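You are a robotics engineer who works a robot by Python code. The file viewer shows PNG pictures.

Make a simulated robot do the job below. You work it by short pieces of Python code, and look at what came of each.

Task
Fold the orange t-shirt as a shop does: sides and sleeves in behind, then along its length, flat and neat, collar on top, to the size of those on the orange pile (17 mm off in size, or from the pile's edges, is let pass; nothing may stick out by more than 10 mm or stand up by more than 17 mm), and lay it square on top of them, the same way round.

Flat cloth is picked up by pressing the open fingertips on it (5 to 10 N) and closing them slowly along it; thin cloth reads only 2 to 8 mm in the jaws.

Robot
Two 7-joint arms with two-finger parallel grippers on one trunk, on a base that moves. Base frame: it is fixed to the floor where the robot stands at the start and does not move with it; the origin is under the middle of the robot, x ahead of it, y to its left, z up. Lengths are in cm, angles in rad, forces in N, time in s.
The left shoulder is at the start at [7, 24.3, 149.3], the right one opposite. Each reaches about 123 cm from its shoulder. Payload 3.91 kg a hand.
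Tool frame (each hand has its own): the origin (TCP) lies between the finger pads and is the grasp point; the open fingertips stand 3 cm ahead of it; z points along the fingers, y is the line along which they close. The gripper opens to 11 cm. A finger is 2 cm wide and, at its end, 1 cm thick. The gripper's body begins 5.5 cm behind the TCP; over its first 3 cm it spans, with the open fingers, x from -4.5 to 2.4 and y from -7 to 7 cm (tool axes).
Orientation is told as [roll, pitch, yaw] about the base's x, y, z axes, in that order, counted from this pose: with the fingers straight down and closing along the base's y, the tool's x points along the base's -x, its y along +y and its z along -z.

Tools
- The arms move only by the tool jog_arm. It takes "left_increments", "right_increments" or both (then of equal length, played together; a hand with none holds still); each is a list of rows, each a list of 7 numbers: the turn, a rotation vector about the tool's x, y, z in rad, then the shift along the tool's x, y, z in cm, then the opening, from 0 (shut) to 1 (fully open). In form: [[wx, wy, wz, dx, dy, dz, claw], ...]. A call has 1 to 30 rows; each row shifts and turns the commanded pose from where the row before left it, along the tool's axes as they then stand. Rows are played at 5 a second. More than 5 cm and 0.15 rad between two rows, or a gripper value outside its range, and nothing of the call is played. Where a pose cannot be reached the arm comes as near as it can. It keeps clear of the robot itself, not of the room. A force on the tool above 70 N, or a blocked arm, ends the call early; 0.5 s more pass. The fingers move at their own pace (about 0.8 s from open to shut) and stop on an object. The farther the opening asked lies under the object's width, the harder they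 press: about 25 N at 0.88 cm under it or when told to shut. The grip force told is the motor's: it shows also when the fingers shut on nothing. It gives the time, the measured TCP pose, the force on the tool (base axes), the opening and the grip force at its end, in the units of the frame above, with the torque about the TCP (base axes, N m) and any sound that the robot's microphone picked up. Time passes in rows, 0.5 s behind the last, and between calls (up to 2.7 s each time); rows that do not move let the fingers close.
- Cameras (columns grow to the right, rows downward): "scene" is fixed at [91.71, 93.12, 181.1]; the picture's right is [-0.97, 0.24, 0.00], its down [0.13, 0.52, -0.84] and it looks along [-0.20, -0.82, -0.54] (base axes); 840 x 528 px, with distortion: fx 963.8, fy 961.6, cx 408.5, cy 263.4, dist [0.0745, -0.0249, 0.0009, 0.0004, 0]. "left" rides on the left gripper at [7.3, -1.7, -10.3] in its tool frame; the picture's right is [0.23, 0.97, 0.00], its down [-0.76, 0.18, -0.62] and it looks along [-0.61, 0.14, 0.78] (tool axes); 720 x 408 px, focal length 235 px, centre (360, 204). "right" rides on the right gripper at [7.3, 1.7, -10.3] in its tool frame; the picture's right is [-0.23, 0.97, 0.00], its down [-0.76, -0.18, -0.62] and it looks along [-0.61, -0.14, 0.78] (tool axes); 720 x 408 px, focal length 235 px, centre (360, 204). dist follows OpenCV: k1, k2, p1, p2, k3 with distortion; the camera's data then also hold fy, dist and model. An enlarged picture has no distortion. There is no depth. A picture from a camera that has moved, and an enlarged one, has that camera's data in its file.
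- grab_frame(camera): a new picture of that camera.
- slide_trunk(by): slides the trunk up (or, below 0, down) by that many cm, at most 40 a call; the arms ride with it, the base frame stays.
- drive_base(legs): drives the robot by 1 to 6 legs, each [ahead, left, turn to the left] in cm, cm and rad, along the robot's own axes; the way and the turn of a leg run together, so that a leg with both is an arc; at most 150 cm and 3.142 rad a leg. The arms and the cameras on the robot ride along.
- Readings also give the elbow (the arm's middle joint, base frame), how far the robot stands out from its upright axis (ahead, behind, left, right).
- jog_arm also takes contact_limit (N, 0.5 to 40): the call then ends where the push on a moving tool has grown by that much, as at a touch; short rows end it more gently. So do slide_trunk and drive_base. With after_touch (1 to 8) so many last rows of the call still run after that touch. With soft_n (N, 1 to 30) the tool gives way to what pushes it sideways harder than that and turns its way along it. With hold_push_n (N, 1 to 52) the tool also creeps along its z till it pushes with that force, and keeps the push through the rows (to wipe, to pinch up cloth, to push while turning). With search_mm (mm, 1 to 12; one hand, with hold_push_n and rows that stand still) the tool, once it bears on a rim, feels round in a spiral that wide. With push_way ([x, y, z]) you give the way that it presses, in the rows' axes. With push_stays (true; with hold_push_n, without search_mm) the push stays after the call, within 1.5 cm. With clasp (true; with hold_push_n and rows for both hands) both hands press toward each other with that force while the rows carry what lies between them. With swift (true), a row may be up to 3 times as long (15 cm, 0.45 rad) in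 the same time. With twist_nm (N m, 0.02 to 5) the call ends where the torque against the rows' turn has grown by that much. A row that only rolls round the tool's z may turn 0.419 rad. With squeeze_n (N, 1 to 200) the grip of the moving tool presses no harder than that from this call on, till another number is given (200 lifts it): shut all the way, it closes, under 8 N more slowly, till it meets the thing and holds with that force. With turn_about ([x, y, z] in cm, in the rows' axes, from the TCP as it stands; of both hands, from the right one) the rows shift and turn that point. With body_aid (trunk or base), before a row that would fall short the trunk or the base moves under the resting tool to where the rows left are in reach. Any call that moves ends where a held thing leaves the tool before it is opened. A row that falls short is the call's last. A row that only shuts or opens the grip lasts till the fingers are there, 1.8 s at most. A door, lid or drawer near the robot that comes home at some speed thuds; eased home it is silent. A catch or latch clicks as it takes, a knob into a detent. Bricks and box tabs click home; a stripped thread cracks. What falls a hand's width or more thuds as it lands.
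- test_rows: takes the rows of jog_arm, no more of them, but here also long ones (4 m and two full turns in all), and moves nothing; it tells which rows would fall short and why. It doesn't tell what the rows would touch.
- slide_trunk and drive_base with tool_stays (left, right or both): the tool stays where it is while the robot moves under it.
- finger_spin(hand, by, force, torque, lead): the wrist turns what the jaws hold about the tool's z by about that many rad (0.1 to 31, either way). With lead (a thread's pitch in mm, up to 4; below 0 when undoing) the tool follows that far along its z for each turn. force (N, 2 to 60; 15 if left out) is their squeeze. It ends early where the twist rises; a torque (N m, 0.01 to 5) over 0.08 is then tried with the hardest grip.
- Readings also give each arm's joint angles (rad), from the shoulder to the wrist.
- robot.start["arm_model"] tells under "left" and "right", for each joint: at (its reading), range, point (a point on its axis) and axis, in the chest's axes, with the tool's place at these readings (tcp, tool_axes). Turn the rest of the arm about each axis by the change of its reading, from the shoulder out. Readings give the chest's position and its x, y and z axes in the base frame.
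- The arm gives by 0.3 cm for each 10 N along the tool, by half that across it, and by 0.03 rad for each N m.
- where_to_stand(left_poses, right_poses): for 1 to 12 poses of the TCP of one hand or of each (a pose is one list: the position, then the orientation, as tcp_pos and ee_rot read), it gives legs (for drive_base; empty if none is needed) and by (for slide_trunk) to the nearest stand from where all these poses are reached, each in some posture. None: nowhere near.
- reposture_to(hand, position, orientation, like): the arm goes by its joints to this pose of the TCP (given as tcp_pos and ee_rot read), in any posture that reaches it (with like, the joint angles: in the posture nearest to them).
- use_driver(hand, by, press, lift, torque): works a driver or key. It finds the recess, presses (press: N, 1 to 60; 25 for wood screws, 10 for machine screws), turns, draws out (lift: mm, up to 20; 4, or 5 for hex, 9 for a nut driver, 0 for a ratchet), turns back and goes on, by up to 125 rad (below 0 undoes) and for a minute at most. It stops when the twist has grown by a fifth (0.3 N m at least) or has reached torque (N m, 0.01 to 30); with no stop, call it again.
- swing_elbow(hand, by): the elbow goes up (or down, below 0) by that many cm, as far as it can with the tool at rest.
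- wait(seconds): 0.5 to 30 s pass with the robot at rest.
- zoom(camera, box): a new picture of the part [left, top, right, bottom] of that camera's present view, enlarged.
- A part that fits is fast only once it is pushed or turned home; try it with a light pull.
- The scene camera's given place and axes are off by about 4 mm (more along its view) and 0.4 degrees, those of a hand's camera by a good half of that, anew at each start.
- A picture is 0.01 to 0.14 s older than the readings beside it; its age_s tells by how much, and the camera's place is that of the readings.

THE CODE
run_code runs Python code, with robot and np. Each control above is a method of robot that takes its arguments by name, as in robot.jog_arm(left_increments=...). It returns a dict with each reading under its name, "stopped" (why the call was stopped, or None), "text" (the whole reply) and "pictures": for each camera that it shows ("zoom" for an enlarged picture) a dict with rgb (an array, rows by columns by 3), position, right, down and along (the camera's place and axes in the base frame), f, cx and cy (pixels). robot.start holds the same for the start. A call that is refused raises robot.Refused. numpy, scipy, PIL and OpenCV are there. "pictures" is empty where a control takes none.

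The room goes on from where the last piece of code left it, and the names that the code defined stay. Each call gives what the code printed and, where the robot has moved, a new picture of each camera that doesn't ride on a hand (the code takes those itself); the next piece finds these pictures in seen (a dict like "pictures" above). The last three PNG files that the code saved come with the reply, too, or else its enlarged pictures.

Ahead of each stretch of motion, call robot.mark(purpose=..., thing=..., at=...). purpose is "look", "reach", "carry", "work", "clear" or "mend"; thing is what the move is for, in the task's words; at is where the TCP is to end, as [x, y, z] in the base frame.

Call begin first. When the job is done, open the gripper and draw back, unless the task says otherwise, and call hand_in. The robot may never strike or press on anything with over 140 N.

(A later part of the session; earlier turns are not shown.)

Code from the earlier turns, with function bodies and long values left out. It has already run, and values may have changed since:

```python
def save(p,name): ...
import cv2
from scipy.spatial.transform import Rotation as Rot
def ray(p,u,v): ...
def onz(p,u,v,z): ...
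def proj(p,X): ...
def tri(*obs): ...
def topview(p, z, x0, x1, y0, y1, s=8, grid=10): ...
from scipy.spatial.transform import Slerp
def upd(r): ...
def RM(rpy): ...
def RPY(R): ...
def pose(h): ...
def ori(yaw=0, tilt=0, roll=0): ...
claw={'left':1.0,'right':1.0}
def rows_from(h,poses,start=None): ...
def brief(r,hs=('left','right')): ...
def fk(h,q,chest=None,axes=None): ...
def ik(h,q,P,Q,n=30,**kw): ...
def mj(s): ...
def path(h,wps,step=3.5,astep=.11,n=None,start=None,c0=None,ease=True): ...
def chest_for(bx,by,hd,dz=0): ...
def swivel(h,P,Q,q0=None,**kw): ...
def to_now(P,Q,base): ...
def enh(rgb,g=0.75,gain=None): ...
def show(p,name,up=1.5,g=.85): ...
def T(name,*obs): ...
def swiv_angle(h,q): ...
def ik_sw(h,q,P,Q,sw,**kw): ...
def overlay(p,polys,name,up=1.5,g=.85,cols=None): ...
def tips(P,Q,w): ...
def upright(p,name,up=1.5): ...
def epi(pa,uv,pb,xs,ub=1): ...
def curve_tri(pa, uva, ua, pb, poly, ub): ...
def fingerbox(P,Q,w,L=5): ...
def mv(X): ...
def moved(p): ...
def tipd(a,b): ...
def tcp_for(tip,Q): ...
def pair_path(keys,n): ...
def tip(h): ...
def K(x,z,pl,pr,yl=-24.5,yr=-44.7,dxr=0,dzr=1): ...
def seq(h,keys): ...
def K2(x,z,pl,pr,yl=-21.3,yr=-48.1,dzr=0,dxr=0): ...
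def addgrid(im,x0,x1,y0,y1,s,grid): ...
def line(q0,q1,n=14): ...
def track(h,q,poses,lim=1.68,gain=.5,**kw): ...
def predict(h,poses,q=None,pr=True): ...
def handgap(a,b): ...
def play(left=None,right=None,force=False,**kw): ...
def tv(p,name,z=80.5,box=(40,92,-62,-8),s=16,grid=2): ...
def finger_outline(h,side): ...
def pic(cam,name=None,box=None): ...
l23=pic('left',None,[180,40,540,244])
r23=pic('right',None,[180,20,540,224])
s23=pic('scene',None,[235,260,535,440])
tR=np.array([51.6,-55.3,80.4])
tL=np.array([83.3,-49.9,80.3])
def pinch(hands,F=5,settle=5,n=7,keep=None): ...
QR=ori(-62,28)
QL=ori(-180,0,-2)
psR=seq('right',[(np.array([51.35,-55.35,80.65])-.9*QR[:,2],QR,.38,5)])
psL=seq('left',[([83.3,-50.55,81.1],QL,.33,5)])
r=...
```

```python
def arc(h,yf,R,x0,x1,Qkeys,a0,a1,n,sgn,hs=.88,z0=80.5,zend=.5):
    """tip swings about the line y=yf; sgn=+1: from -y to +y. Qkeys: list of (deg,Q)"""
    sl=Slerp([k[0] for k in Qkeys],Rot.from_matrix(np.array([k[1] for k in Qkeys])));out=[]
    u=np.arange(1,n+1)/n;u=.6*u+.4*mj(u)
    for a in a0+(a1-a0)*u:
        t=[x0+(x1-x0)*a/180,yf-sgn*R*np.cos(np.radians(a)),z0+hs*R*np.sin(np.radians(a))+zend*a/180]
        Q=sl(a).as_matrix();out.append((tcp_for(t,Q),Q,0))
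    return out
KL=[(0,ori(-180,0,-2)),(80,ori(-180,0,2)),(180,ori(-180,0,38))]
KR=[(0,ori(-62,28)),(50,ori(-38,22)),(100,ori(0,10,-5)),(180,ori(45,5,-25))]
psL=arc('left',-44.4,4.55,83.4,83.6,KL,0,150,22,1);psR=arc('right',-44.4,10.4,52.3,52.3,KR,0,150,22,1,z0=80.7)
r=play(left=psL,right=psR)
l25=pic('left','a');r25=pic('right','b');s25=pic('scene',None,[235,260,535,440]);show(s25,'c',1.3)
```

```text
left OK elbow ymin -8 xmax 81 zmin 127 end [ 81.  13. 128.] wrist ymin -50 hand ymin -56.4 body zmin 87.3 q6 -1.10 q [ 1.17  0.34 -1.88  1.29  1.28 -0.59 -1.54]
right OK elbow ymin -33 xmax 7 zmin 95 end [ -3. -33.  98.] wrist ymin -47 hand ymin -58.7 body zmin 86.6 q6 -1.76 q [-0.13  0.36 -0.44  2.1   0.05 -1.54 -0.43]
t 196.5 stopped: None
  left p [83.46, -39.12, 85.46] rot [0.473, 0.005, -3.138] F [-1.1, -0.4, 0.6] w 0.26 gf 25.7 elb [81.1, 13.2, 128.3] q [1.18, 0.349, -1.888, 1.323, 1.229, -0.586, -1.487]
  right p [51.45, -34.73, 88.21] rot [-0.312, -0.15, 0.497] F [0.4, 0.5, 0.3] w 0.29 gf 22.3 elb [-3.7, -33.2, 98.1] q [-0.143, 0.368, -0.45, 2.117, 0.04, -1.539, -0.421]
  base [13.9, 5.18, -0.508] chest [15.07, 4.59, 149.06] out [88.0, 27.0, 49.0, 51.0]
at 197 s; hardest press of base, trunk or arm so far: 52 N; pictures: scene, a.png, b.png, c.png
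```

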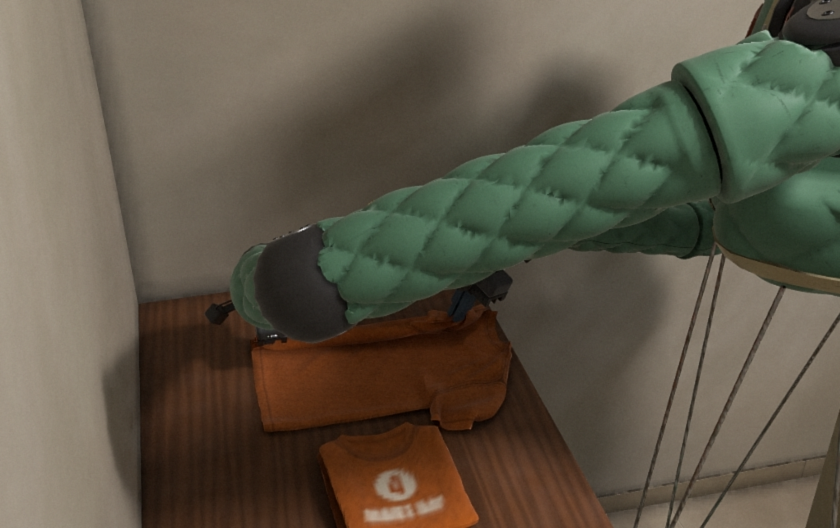

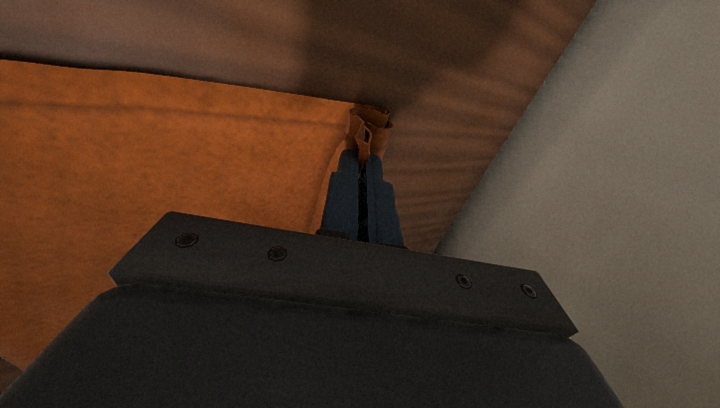

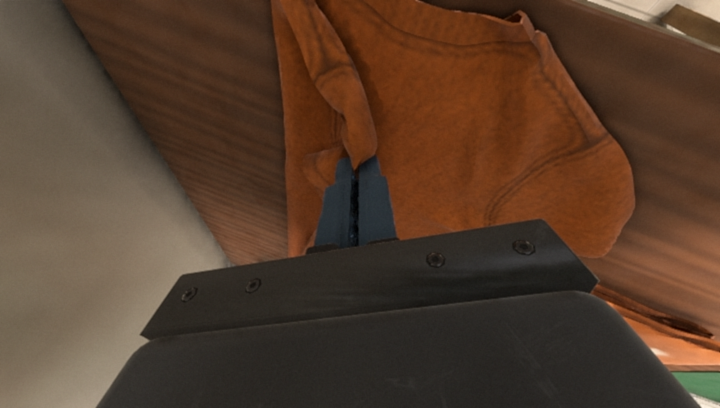

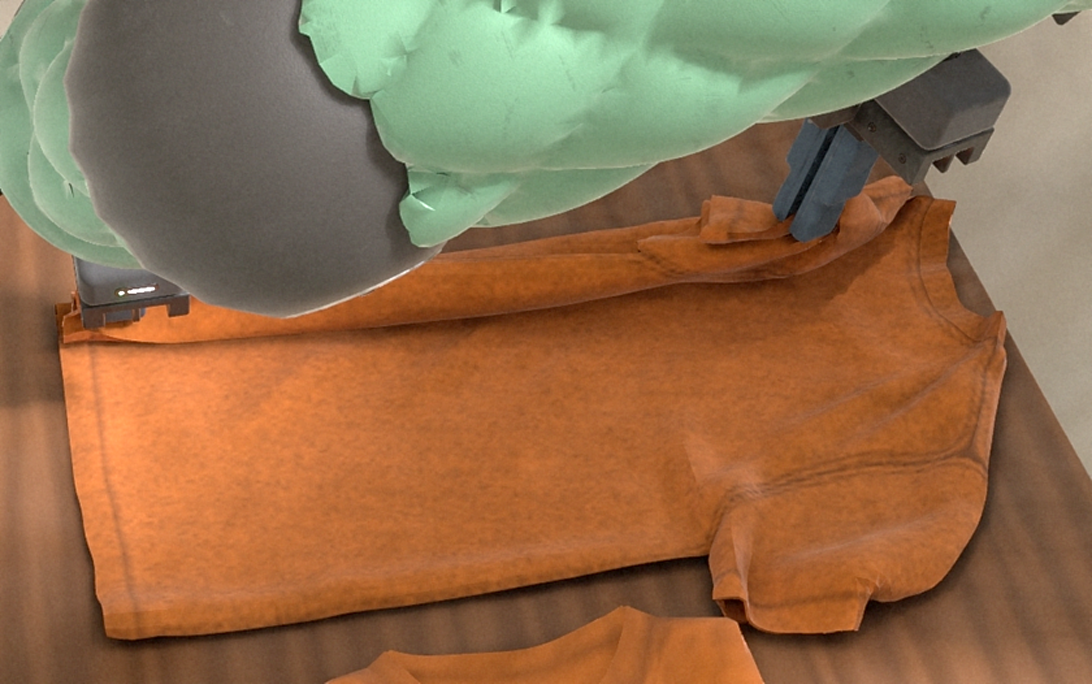

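```python
r25z=pic('right',None,[220,0,460,260]);show(r25z,'a',2)
l25z=pic('left',None,[280,80,450,240]);show(l25z,'b',2)
s25z=pic('scene',None,[390,290,510,360]);show(s25z,'c',1.4)
for uv in [(272,20),(280,80),(286,150),(288,250)]: print(uv,onz(r25,*uv,81).round(1))
for uv in [(388,110),(390,125)]: print(uv,onz(l25,*uv,81).round(1))
```

```text
(272, 20) [ 47.7 -43.1  81. ]
(280, 80) [ 51.2 -42.8  81. ]
(286, 150) [ 57.8 -42.7  81. ]
(288, 250) [ 81.4 -43.5  81. ]
(388, 110) [ 86.7 -42.6  81. ]
(390, 125) [ 85.7 -43.1  81. ]
at 197 s; hardest press of base, trunk or arm so far: 52 N; pictures: a.png, b.png, c.png
```

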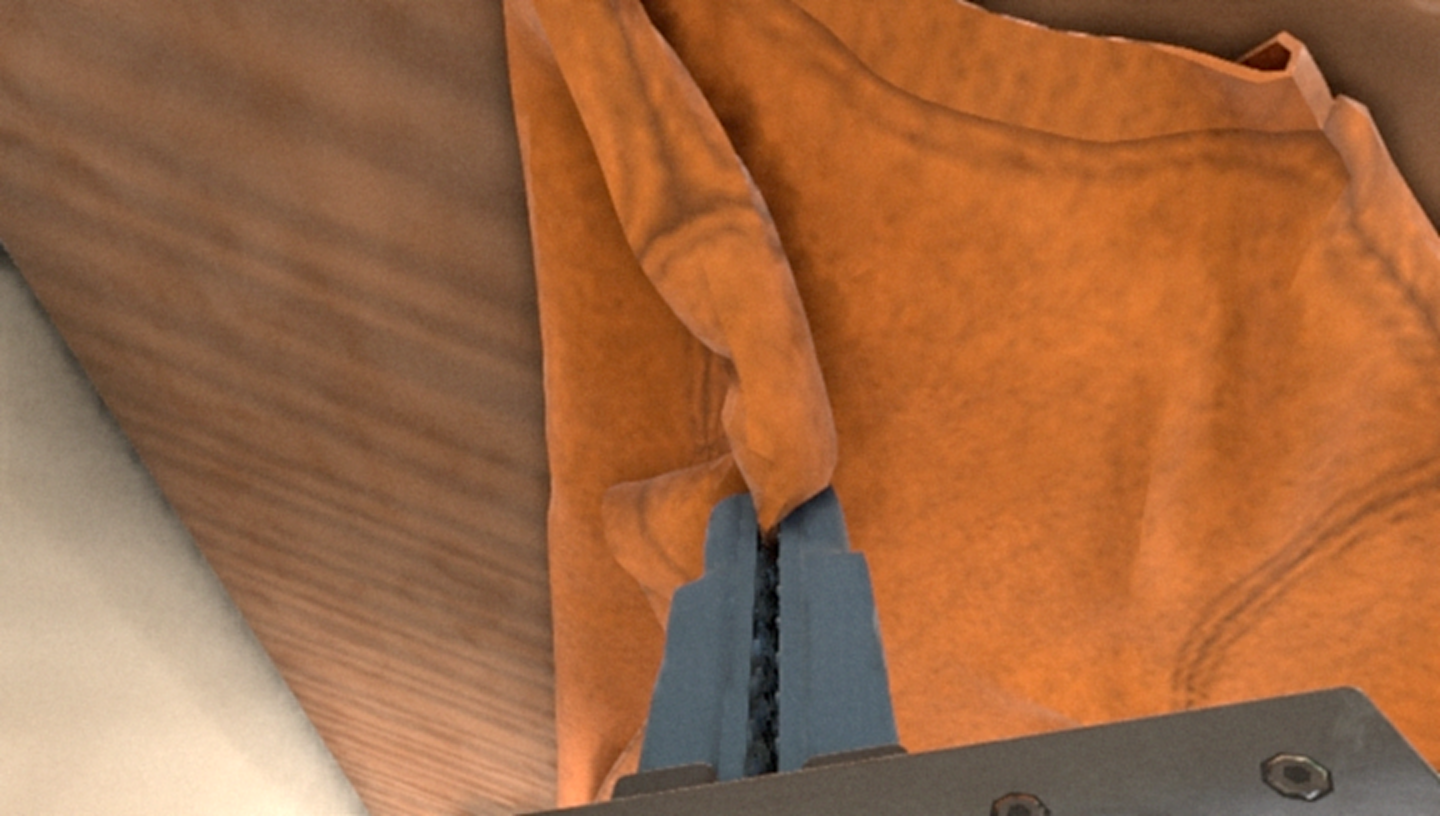

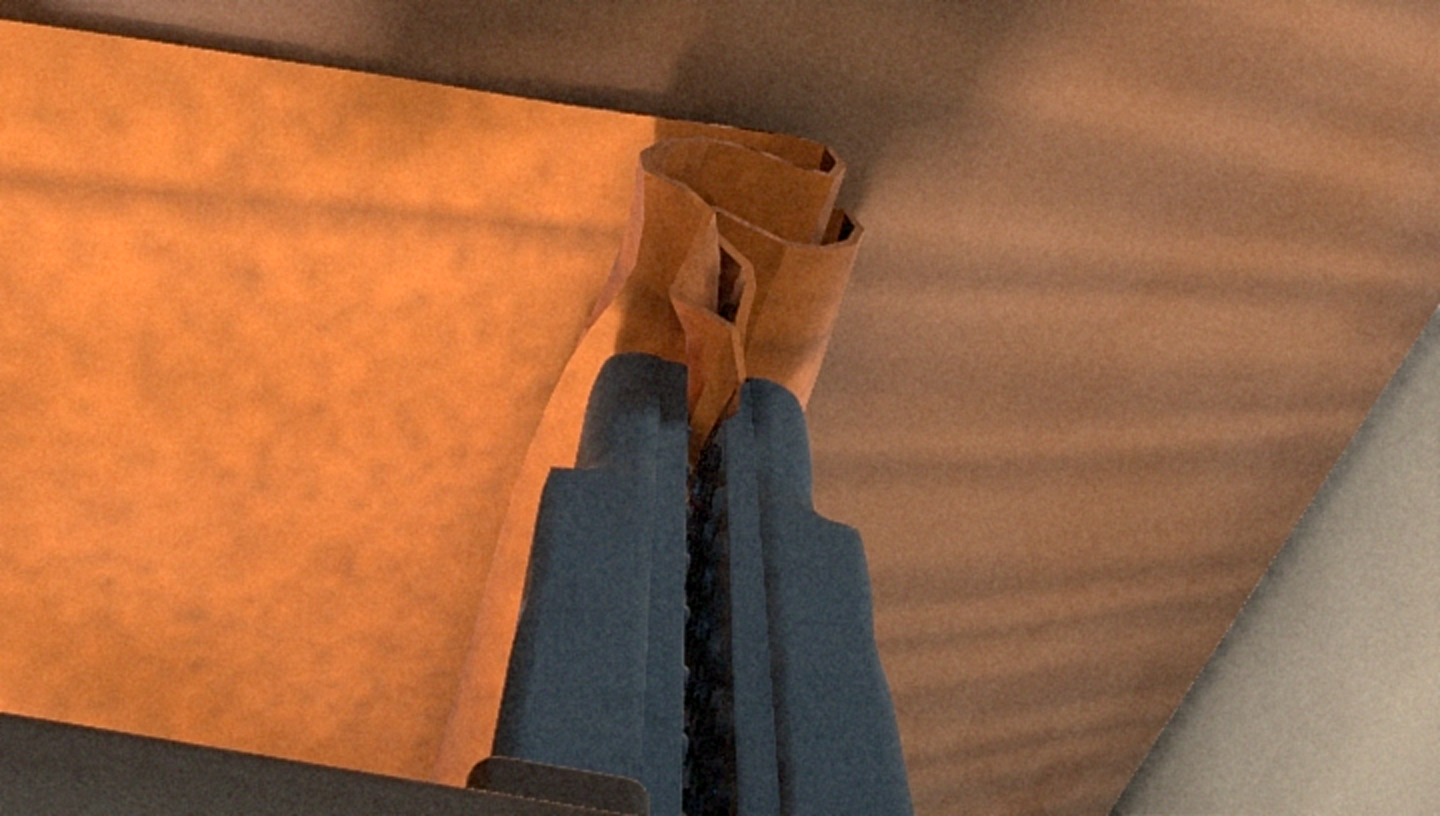

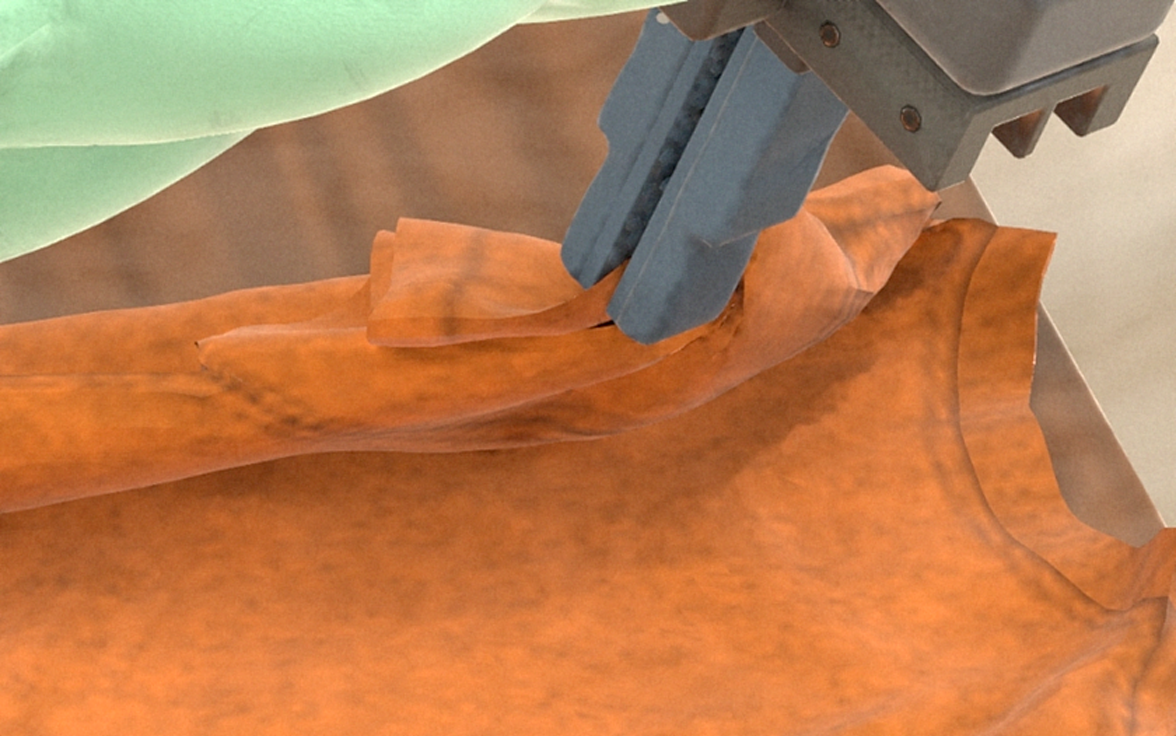

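```python
def Qat(K,a): return Slerp([k[0] for k in K],Rot.from_matrix(np.array([k[1] for k in K])))(a).as_matrix()
robot.mark(purpose='mend',thing='fold line of the right side',at=[52,-52,87])
psL=seq('left',[([83.6,-44.0,85.0],ori(-180,0,15),0,6),([83.6,-47.4,83.6],ori(-180,0,8),0,6),([83.6,-48.9,81.6],ori(-180,0,8),0,5)])
psR=seq('right',[([52.2,-42.5,90.6],Qat(KR,105),0,6),([52.2,-50,88.6],Qat(KR,58),0,6),([52.2,-53.8,84.3],Qat(KR,25),0,5)])
r=play(left=psL,right=psR)
l26=pic('left',None,[250,60,480,240]);show(l26,'a');r26=pic('right','b');s26=pic('scene',None,[235,260,535,440]);show(s26,'c',1.3)
```

```text
left OK elbow ymin -3 xmax 81 zmin 127 end [ 75.  -3. 127.] wrist ymin -46 hand ymin -54.6 body zmin 87.9 q6 -0.95 q [ 1.18  0.02 -1.9   0.87  1.48 -0.94 -1.71]
right OK elbow ymin -33 xmax 5 zmin 95 end [  5. -20.  95.] wrist ymin -47 hand ymin -58.6 body zmin 90.0 q6 -1.76 q [-0.12  0.04  0.08  1.95 -0.08 -1.41  0.29]
t 200.9 stopped: None
  left p [83.56, -48.46, 84.51] rot [0.138, 0.002, 3.14] F [-1.1, -0.3, 0.0] w 0.26 gf 24.8 elb [75.2, -2.1, 128.2] q [1.196, 0.047, -1.902, 0.927, 1.461, -0.932, -1.667]
  right p [51.34, -52.86, 87.08] rot [-0.01, -0.443, -0.867] F [0.4, 0.1, 0.5] w 0.26 gf 22.0 elb [4.1, -19.5, 95.2] q [-0.138, 0.037, 0.077, 1.972, -0.093, -1.408, 0.297]
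  base [13.9, 5.18, -0.508] chest [15.08, 4.42, 149.13] out [94.0, 27.0, 33.0, 38.0]
at 201 s; hardest press of base, trunk or arm so far: 52 N; pictures: scene, a.png, b.png, c.png
```

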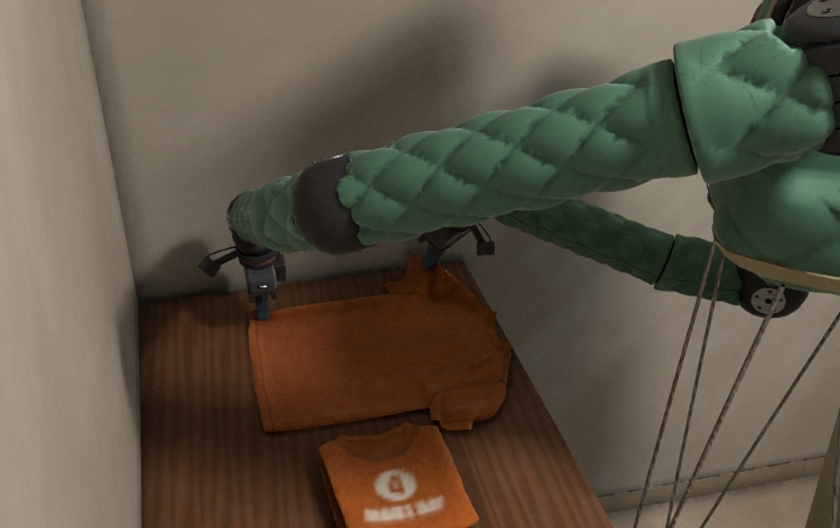

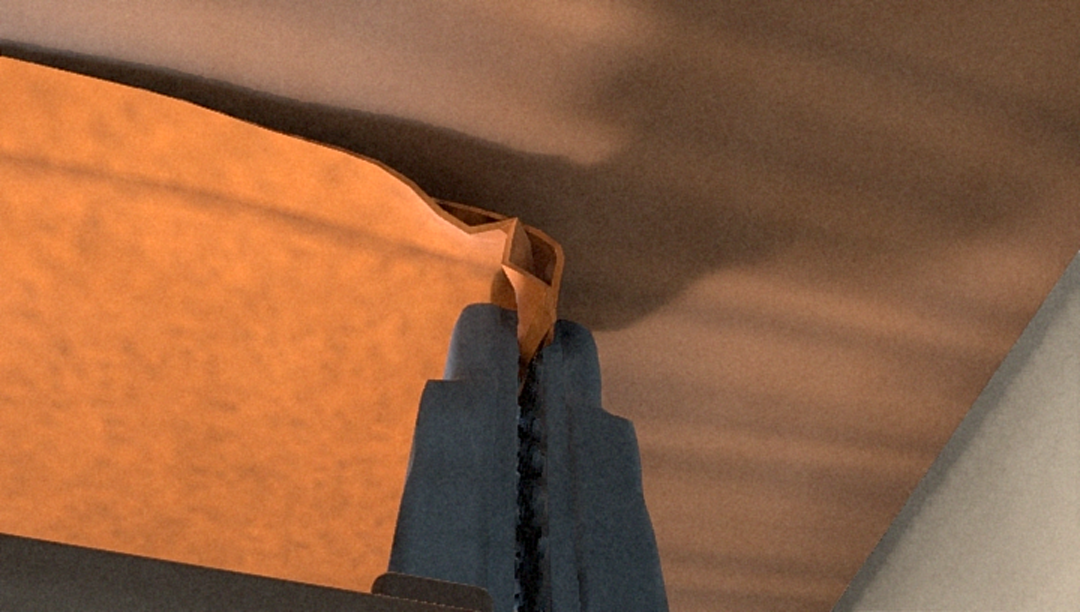

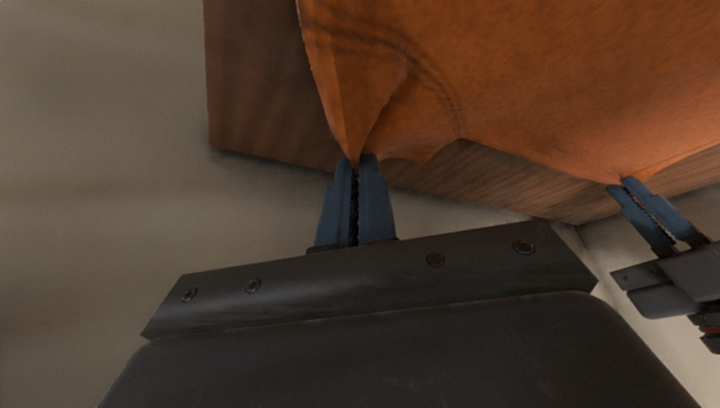

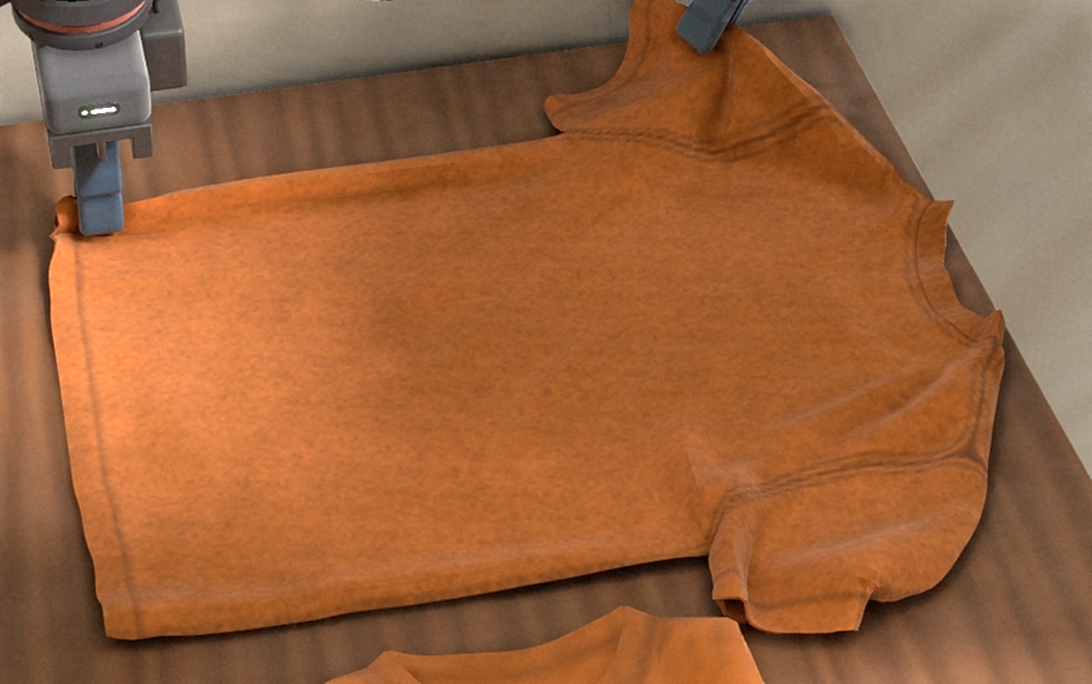

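```python
robot.mark(purpose='work',thing='fold the right side and sleeve in',at=[51.5,-33,85])
psL=seq('left',[([83.8,-46.8,82.6],ori(-180,0,28),0,6),([83.9,-44.3,82.9],ori(-180,0,42),0,6),([83.9,-42,82.5],ori(-180,0,43),0,6)])
psR=seq('right',[([52.0,-49.8,86.2],ori(-30,20,-12),0,6),([51.8,-44.5,87.0],ori(0,10,-30),0,6),([51.8,-39,85.6],ori(28,0,-38),0,6)])
r=play(left=psL,right=psR)
l26=pic('left',None,[250,60,480,240]);show(l26,'a');r26=pic('right','b');s26=pic('scene',None,[235,260,535,440]);show(s26,'c',1.3)
```

```text
left OK elbow ymin -1 xmax 80 zmin 124 end [ 80.  16. 124.] wrist ymin -44 hand ymin -53.7 body zmin 83.9 q6 -0.88 q [ 1.08  0.38 -1.81  1.28  1.24 -0.31 -1.61]
right OK elbow ymin -34 xmax 4 zmin 95 end [ -4. -34.  99.] wrist ymin -46 hand ymin -58.0 body zmin 88.0 q6 -1.60 q [-0.14  0.4  -0.56  2.07 -0.36 -1.5  -0.35]
t 205.4 stopped: None
  left p [83.98, -39.86, 84.7] rot [0.749, -0.002, -3.14] F [-1.7, 0.0, 0.8] w 0.26 gf 24.9 elb [79.6, 16.8, 124.0] q [1.07, 0.398, -1.784, 1.306, 1.189, -0.33, -1.581]
  right p [50.97, -37.33, 88.06] rot [-0.656, -0.005, 0.49] F [0.8, 0.1, 0.4] w 0.26 gf 22.2 elb [-4.5, -34.1, 98.7] q [-0.145, 0.398, -0.557, 2.086, -0.367, -1.503, -0.353]
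  base [13.9, 5.18, -0.508] chest [15.05, 4.64, 149.18] out [88.0, 27.0, 51.0, 52.0]
at 206 s; hardest press of base, trunk or arm so far: 52 N; pictures: scene, a.png, b.png, c.png
```

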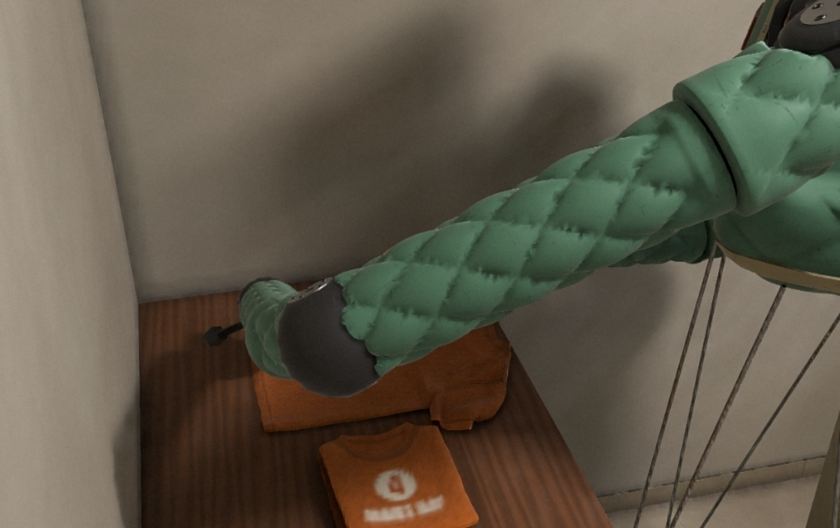

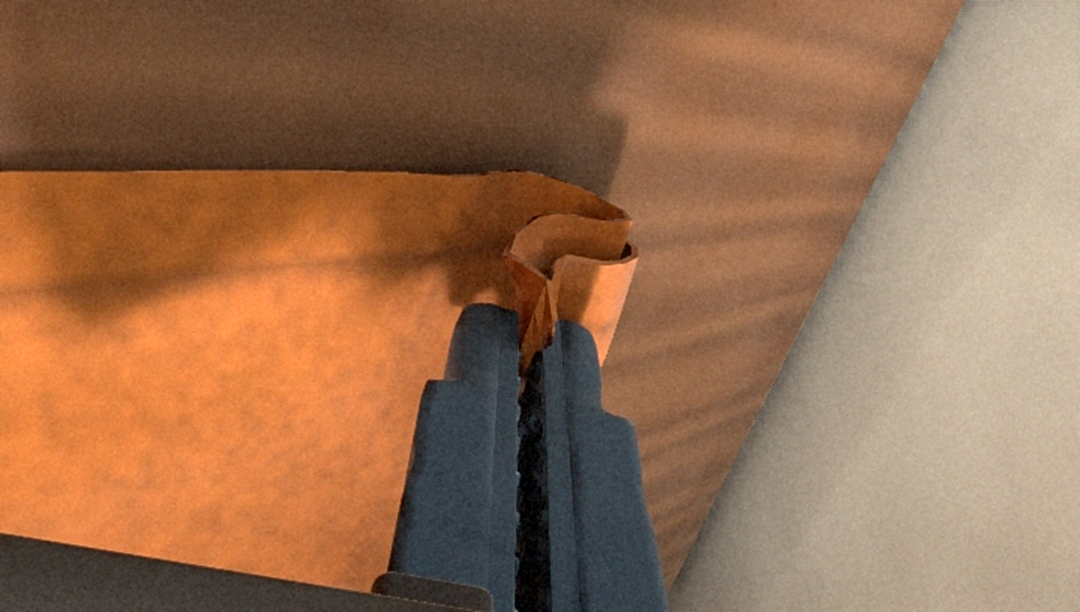

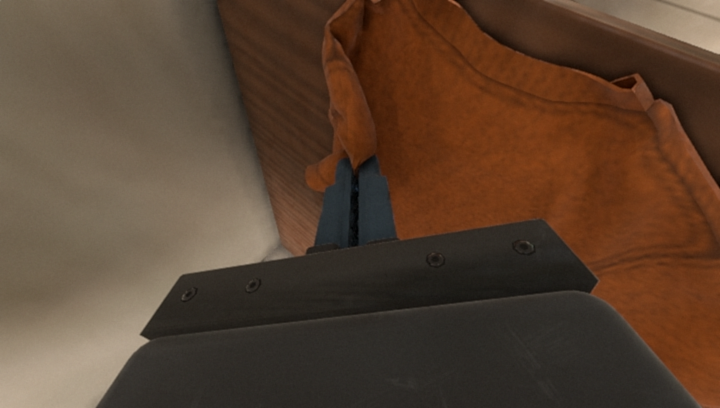

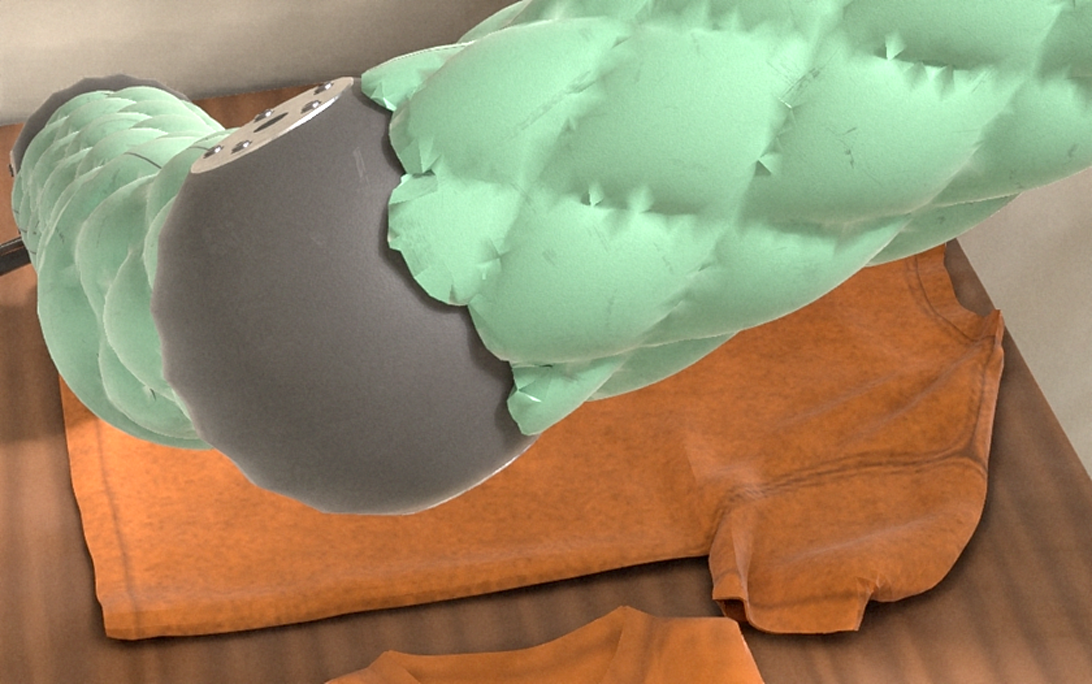

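```python
for uv in [(636,252),(630,218),(602,360)]: print(uv,[onz(l26,uv[0]/1.5,uv[1]/1.5,z).round(1) for z in (80.4,81)])
r26z=pic('right',None,[240,0,440,240]);show(r26z,'a',2)
for uv in [(325,30),(323,70),(335,130),(307,170),(318,192)]: print(uv,[onz(r26,*uv,z).round(1) for z in (81,83,85)])
```

```text
(636, 252) [array([ 84.7, -47.3,  80.4]), array([ 85.1, -46.4,  81. ])]
(630, 218) [array([ 85.6, -46.7,  80.4]), array([ 86. , -45.8,  81. ])]
(602, 360) [array([ 81.7, -47.4,  80.4]), array([ 82.3, -46.5,  81. ])]
(325, 30) [array([ 47.8, -46.3,  81. ]), array([ 46.8, -44.5,  83. ]), array([ 45.8, -42.8,  85. ])]
(323, 70) [array([ 50.4, -46.3,  81. ]), array([ 49.1, -44.6,  83. ]), array([ 47.7, -42.8,  85. ])]
(335, 130) [array([ 55.1, -44.7,  81. ]), array([ 53.1, -43.2,  83. ]), array([ 51.1, -41.6,  85. ])]
(307, 170) [array([ 63.5, -48.4,  81. ]), array([ 60.3, -46.4,  83. ]), array([ 57.1, -44.3,  85. ])]
(318, 192) [array([ 66.2, -46.5,  81. ]), array([ 62.6, -44.7,  83. ]), array([ 59. , -42.9,  85. ])]
at 206 s; hardest press of base, trunk or arm so far: 52 N; pictures: a.png
```

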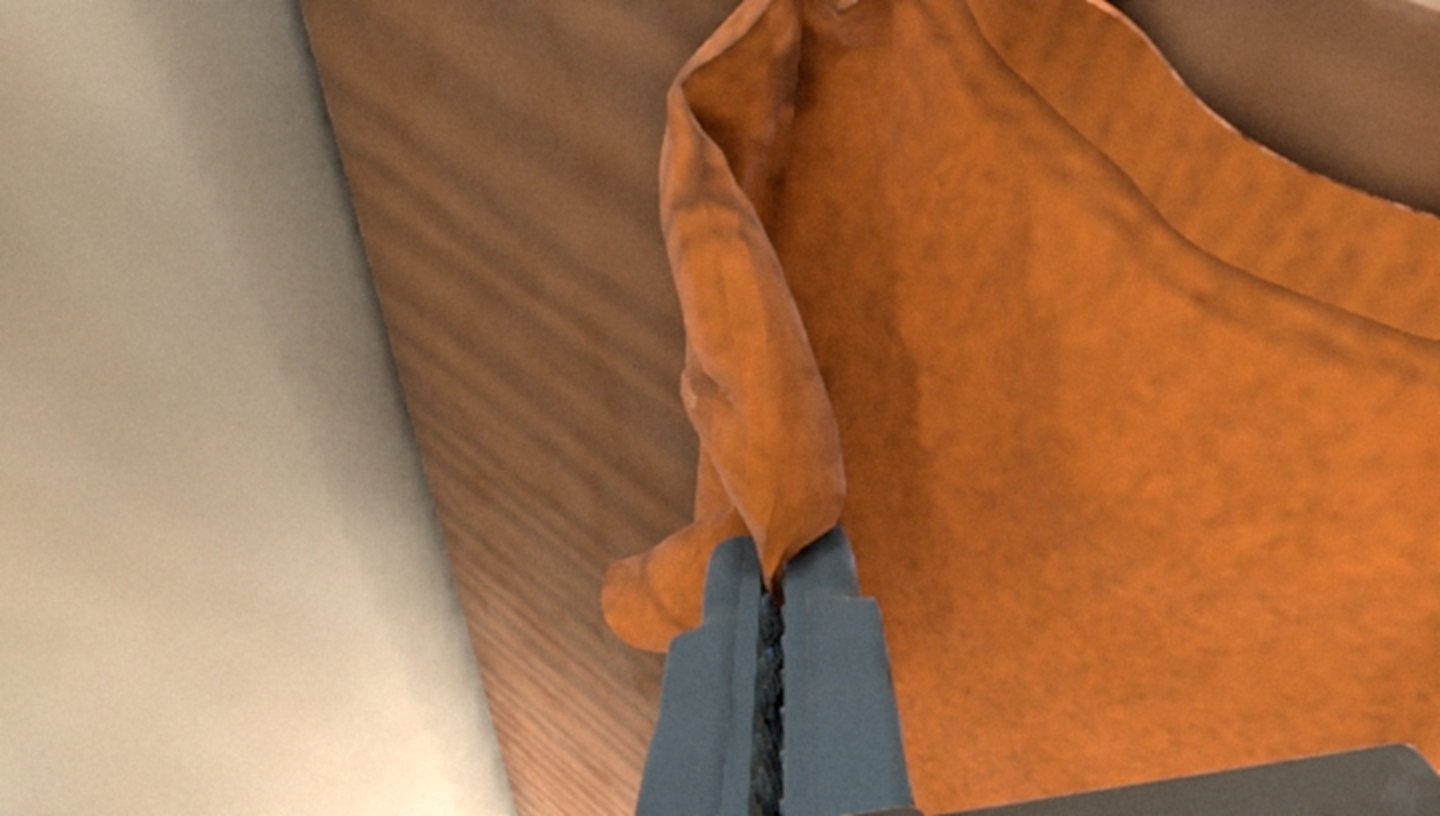

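```python
psL=seq('left',[([83.9,-40.2,82.1],ori(-180,0,42),0,5),([83.8,-38.8,81.7],ori(-180,0,38),0,5)])
psR=seq('right',[([52.0,-35.8,84.6],ori(42,0,-34),0,5),([52.3,-33.2,83.2],ori(55,0,-28),0,5)])
r=play(left=psL,right=psR)
l26=pic('left',None,[250,60,480,240]);show(l26,'a');r26=pic('right',None,[170,0,530,260]);show(r26,'b',2)
```

```text
left OK elbow ymin 16 xmax 80 zmin 124 end [ 80.  18. 125.] wrist ymin -27 hand ymin -42.3 body zmin 83.7 q6 -0.40 q [ 1.09  0.41 -1.82  1.32  1.21 -0.4  -1.58]
right OK elbow ymin -40 xmax -4 zmin 99 end [ -5. -40. 101.] wrist ymin -27 hand ymin -40.2 body zmin 87.4 q6 -1.48 q [-0.09  0.52 -0.66  2.08 -0.04 -1.37 -0.65]
t 208.5 stopped: None
  left p [83.74, -36.99, 84.02] rot [0.667, -0.003, -3.14] F [-1.1, 0.0, 0.8] w 0.26 gf 25.2 elb [80.3, 18.2, 125.0] q [1.091, 0.429, -1.819, 1.351, 1.166, -0.393, -1.534]
  right p [51.16, -32.44, 85.83] rot [-0.494, 0.005, 0.955] F [0.3, -0.1, 0.5] w 0.26 gf 21.8 elb [-5.0, -40.0, 100.9] q [-0.098, 0.513, -0.667, 2.1, -0.068, -1.377, -0.646]
  base [13.9, 5.18, -0.508] chest [15.05, 4.58, 149.11] out [86.0, 27.0, 53.0, 58.0]
at 209 s; hardest press of base, trunk or arm so far: 52 N; pictures: scene, a.png, b.png
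```

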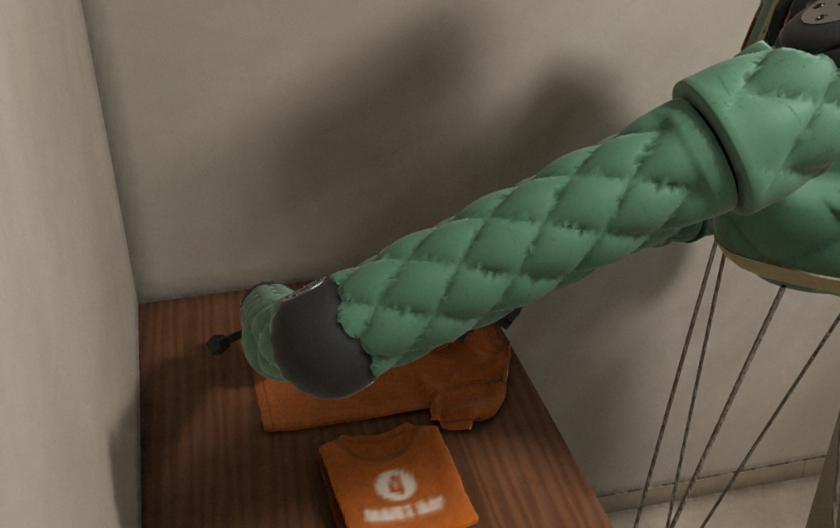

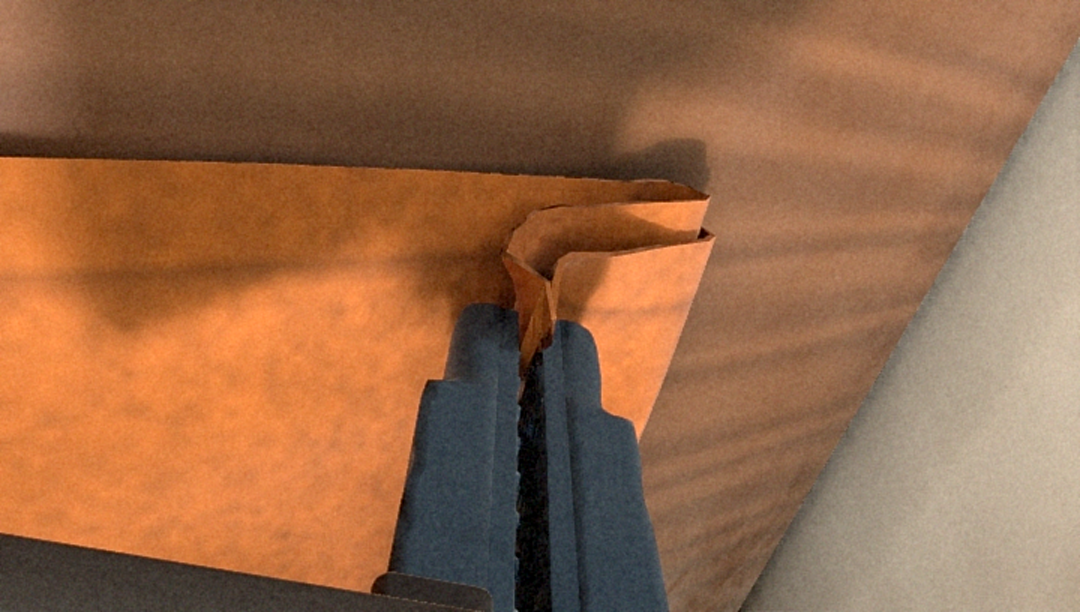

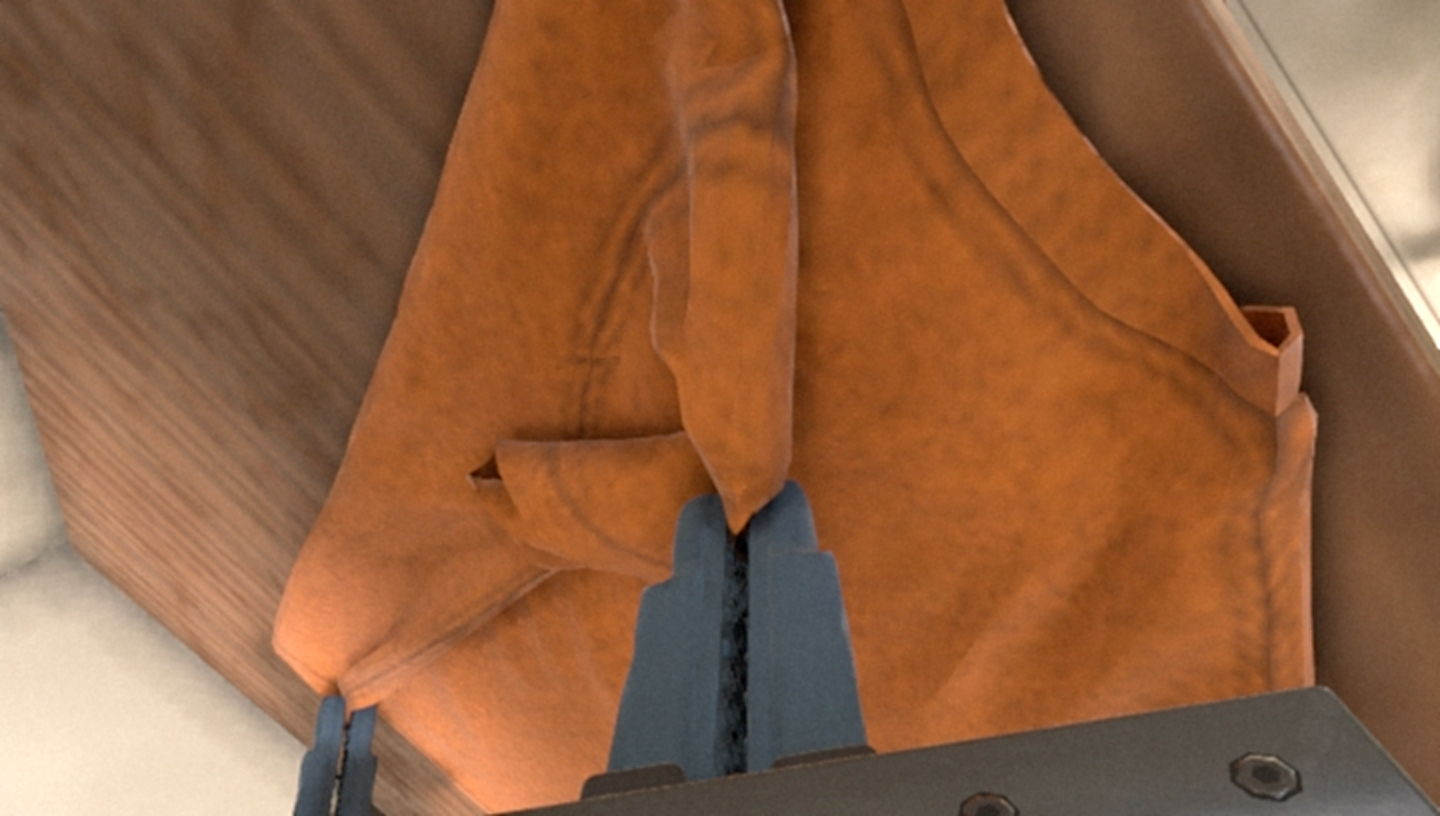

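```python
for uv in [(714,237),(709,197),(680,320),(642,435)]: print('L',uv,[onz(l26,uv[0]/1.5,uv[1]/1.5,z).round(1) for z in (80.4,80.9)])
for uv in [(495,5),(440,180),(390,330),(340,470),(300,555),(273,640)]: print('R',uv,[onz(r26,uv[0]/2,uv[1]/2,z).round(1) for z in (80.4,80.9)])
for uv in [(472,477),(500,442),(560,570),(690,430),(670,580),(740,110)]: print('sl',uv,[onz(r26,uv[0]/2,uv[1]/2,z).round(1) for z in (81.2,82.5)])
```

```text
L (714, 237) [array([ 85.4, -45. ,  80.4]), array([ 85.7, -44.3,  80.9])]
L (709, 197) [array([ 86.3, -44.3,  80.4]), array([ 86.6, -43.6,  80.9])]
L (680, 320) [array([ 83.2, -45. ,  80.4]), array([ 83.6, -44.2,  80.9])]
L (642, 435) [array([ 79.6, -45.3,  80.4]), array([ 80.1, -44.6,  80.9])]
R (495, 5) [array([ 51. , -43.3,  80.4]), array([ 50.6, -43. ,  80.9])]
R (440, 180) [array([ 55. , -43.3,  80.4]), array([ 54.5, -43. ,  80.9])]
R (390, 330) [array([ 60.4, -43.4,  80.4]), array([ 59.7, -43.1,  80.9])]
R (340, 470) [array([ 68.5, -43.6,  80.4]), array([ 67.5, -43.3,  80.9])]
R (300, 555) [array([ 77.1, -44.2,  80.4]), array([ 75.8, -43.9,  80.9])]
R (273, 640) [array([ 89.3, -44.5,  80.4]), array([ 87.6, -44.1,  80.9])]
sl (472, 477) [array([ 61.5, -39.2,  81.2]), array([ 59.5, -38.7,  82.5])]
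sl (500, 442) [array([ 59.3, -39. ,  81.2]), array([ 57.5, -38.6,  82.5])]
sl (560, 570) [array([ 61.7, -35.5,  81.2]), array([ 59.7, -35.4,  82.5])]
sl (690, 430) [array([ 53.7, -35.5,  81.2]), array([ 52.5, -35.4,  82.5])]
sl (670, 580) [array([ 58.1, -33.1,  81.2]), array([ 56.5, -33.3,  82.5])]
sl (740, 110) [array([ 48.2, -38.4,  81.2]), array([ 47.5, -38. ,  82.5])]
at 209 s; hardest press of base, trunk or arm so far: 52 N; pictures: none, as the robot has not moved
```

```python
psR=seq('right',[([52.0,-37.5,84.3],ori(45,0,-28),0,7)])
r=play(right=psR)
r27=pic('right',None,[170,0,530,260]);show(r27,'b',2)
def sil(p,rows,u0,u1,z=80.8,rev=False):
    """first shirt-coloured pixel along picture rows"""
    im=cv2.GaussianBlur(p['rgb'].astype(np.float32),(0,0),1.2);m=im[...,2]/np.maximum(im[...,0],1)<.33;out=[]
    for v in rows:
        idx=np.nonzero(m[v,u0:u1])[0]
        if len(idx): u=u0+(idx[-1] if rev else idx[0]);out.append(onz(p,u,v,z)[:2].round(1).tolist())
    return out
print(sil(r27,range(3,330,25),100,500))
```

```text
right OK elbow ymin -40 xmax -4 zmin 101 end [ -4. -40. 101.] wrist ymin -30 hand ymin -43.1 body zmin 87.5 q6 -1.43 q [-0.09  0.5  -0.58  2.08 -0.05 -1.43 -0.57]
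t 210.3 stopped: None
  right p [51.02, -36.47, 86.92] rot [-0.489, -0.002, 0.789] F [0.0, 0.3, 0.2] w 0.26 gf 22.1 elb [-4.9, -39.7, 100.7] q [-0.103, 0.503, -0.586, 2.1, -0.063, -1.436, -0.564]
  base [13.9, 5.18, -0.508] chest [15.05, 4.6, 149.11] out [86.0, 27.0, 53.0, 58.0]
[[46.7, -43.4], [47.5, -43.4], [48.4, -43.4], [49.4, -43.5], [50.6, -43.5], [51.7, -43.4], [53.3, -43.6], [54.8, -43.5], [56.6, -43.4], [58.8, -43.4], [61.3, -43.4], [64.6, -43.6], [68.5, -43.7], [73.2, -43.7]]
at 211 s; hardest press of base, trunk or arm so far: 52 N; pictures: scene, b.png
```

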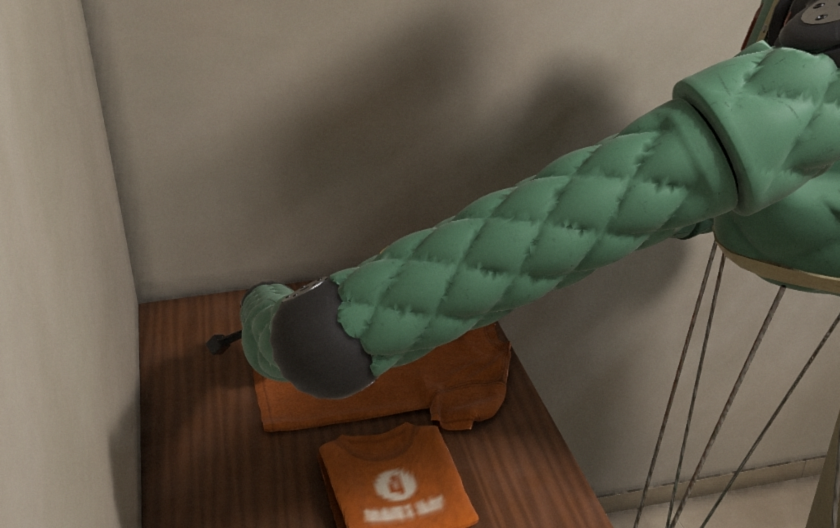

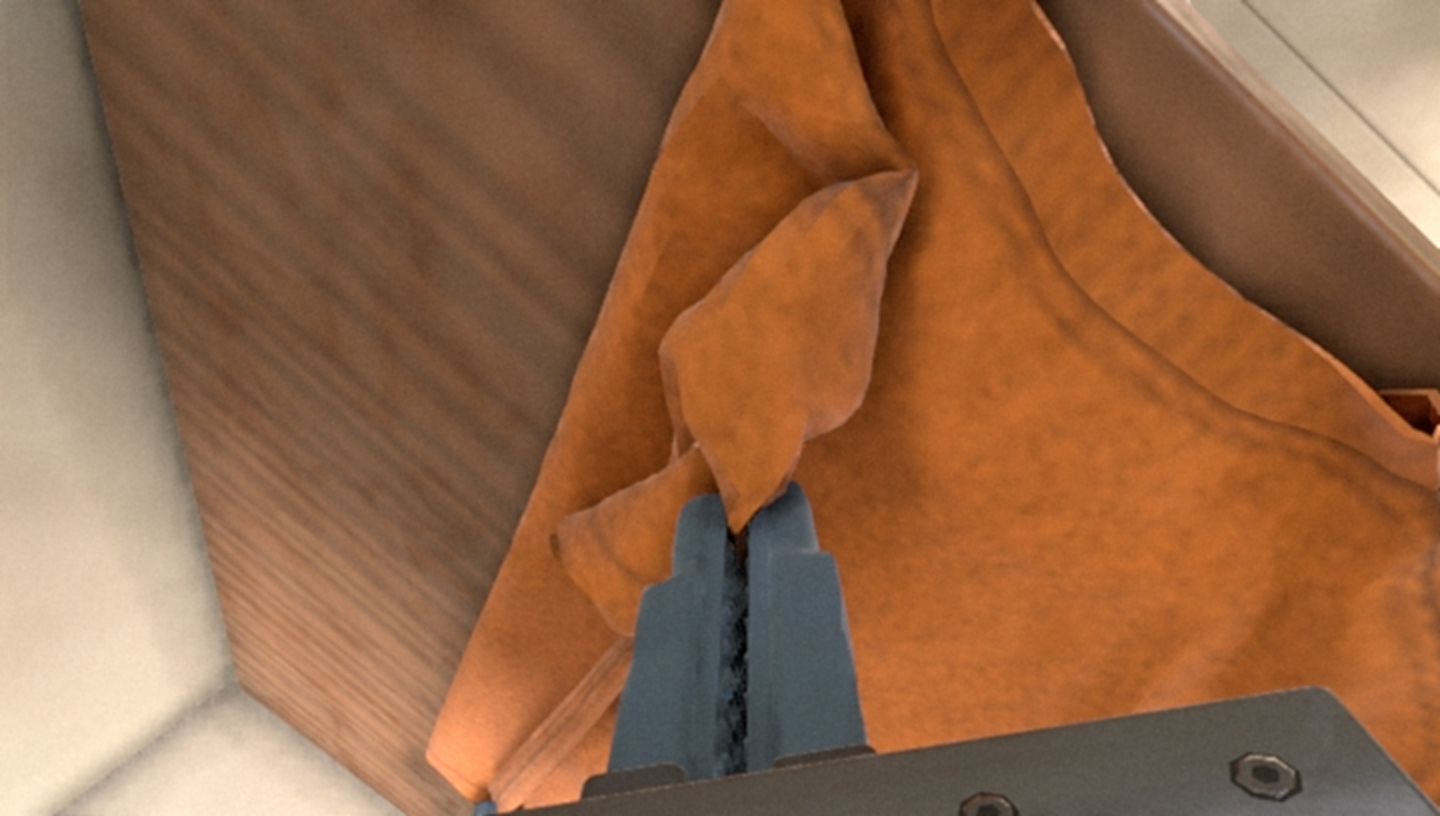

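```python
robot.mark(purpose='mend',thing='fold line at the right shoulder',at=[51,-35,86])
psR=seq('right',[([52.0,-43,89.8],ori(15,5,-15),0,6),([52.0,-50.8,87.6],ori(-22,20,-8),0,7),([51.9,-45.5,86.4],ori(3,10,-28),0,6),([51.9,-40,85],ori(28,0,-36),0,5),([52.1,-36.6,83.6],ori(45,0,-32),0,5)])
r=play(right=psR)
r27=pic('right',None,[170,0,530,260]);show(r27,'b',2);print(sil(r27,range(3,360,25),100,500))
```

```text
right OK elbow ymin -39 xmax 1 zmin 96 end [ -5. -39. 101.] wrist ymin -45 hand ymin -56.5 body zmin 87.1 q6 -1.74 q [-0.1   0.51 -0.63  2.07 -0.14 -1.38 -0.51]
t 216.8 stopped: None
  right p [50.96, -35.48, 86.14] rot [-0.553, 0.002, 0.78] F [0.3, 0.0, 0.6] w 0.26 gf 21.9 elb [-5.4, -39.2, 100.8] q [-0.115, 0.501, -0.625, 2.089, -0.157, -1.395, -0.513]
  base [13.9, 5.18, -0.508] chest [15.04, 4.59, 149.2] out [86.0, 27.0, 53.0, 58.0]
[[47.8, -44.2], [48.6, -44.3], [49.6, -44.4], [50.6, -44.3], [51.6, -44.1], [52.9, -44.2], [54.3, -44.1], [55.9, -43.9], [58.0, -44.1], [60.2, -44.0], [63.0, -44.0], [66.3, -44.0], [70.3, -43.9], [74.8, -43.5], [75.9, -40.5]]
at 217 s; hardest press of base, trunk or arm so far: 52 N; pictures: scene, b.png
```

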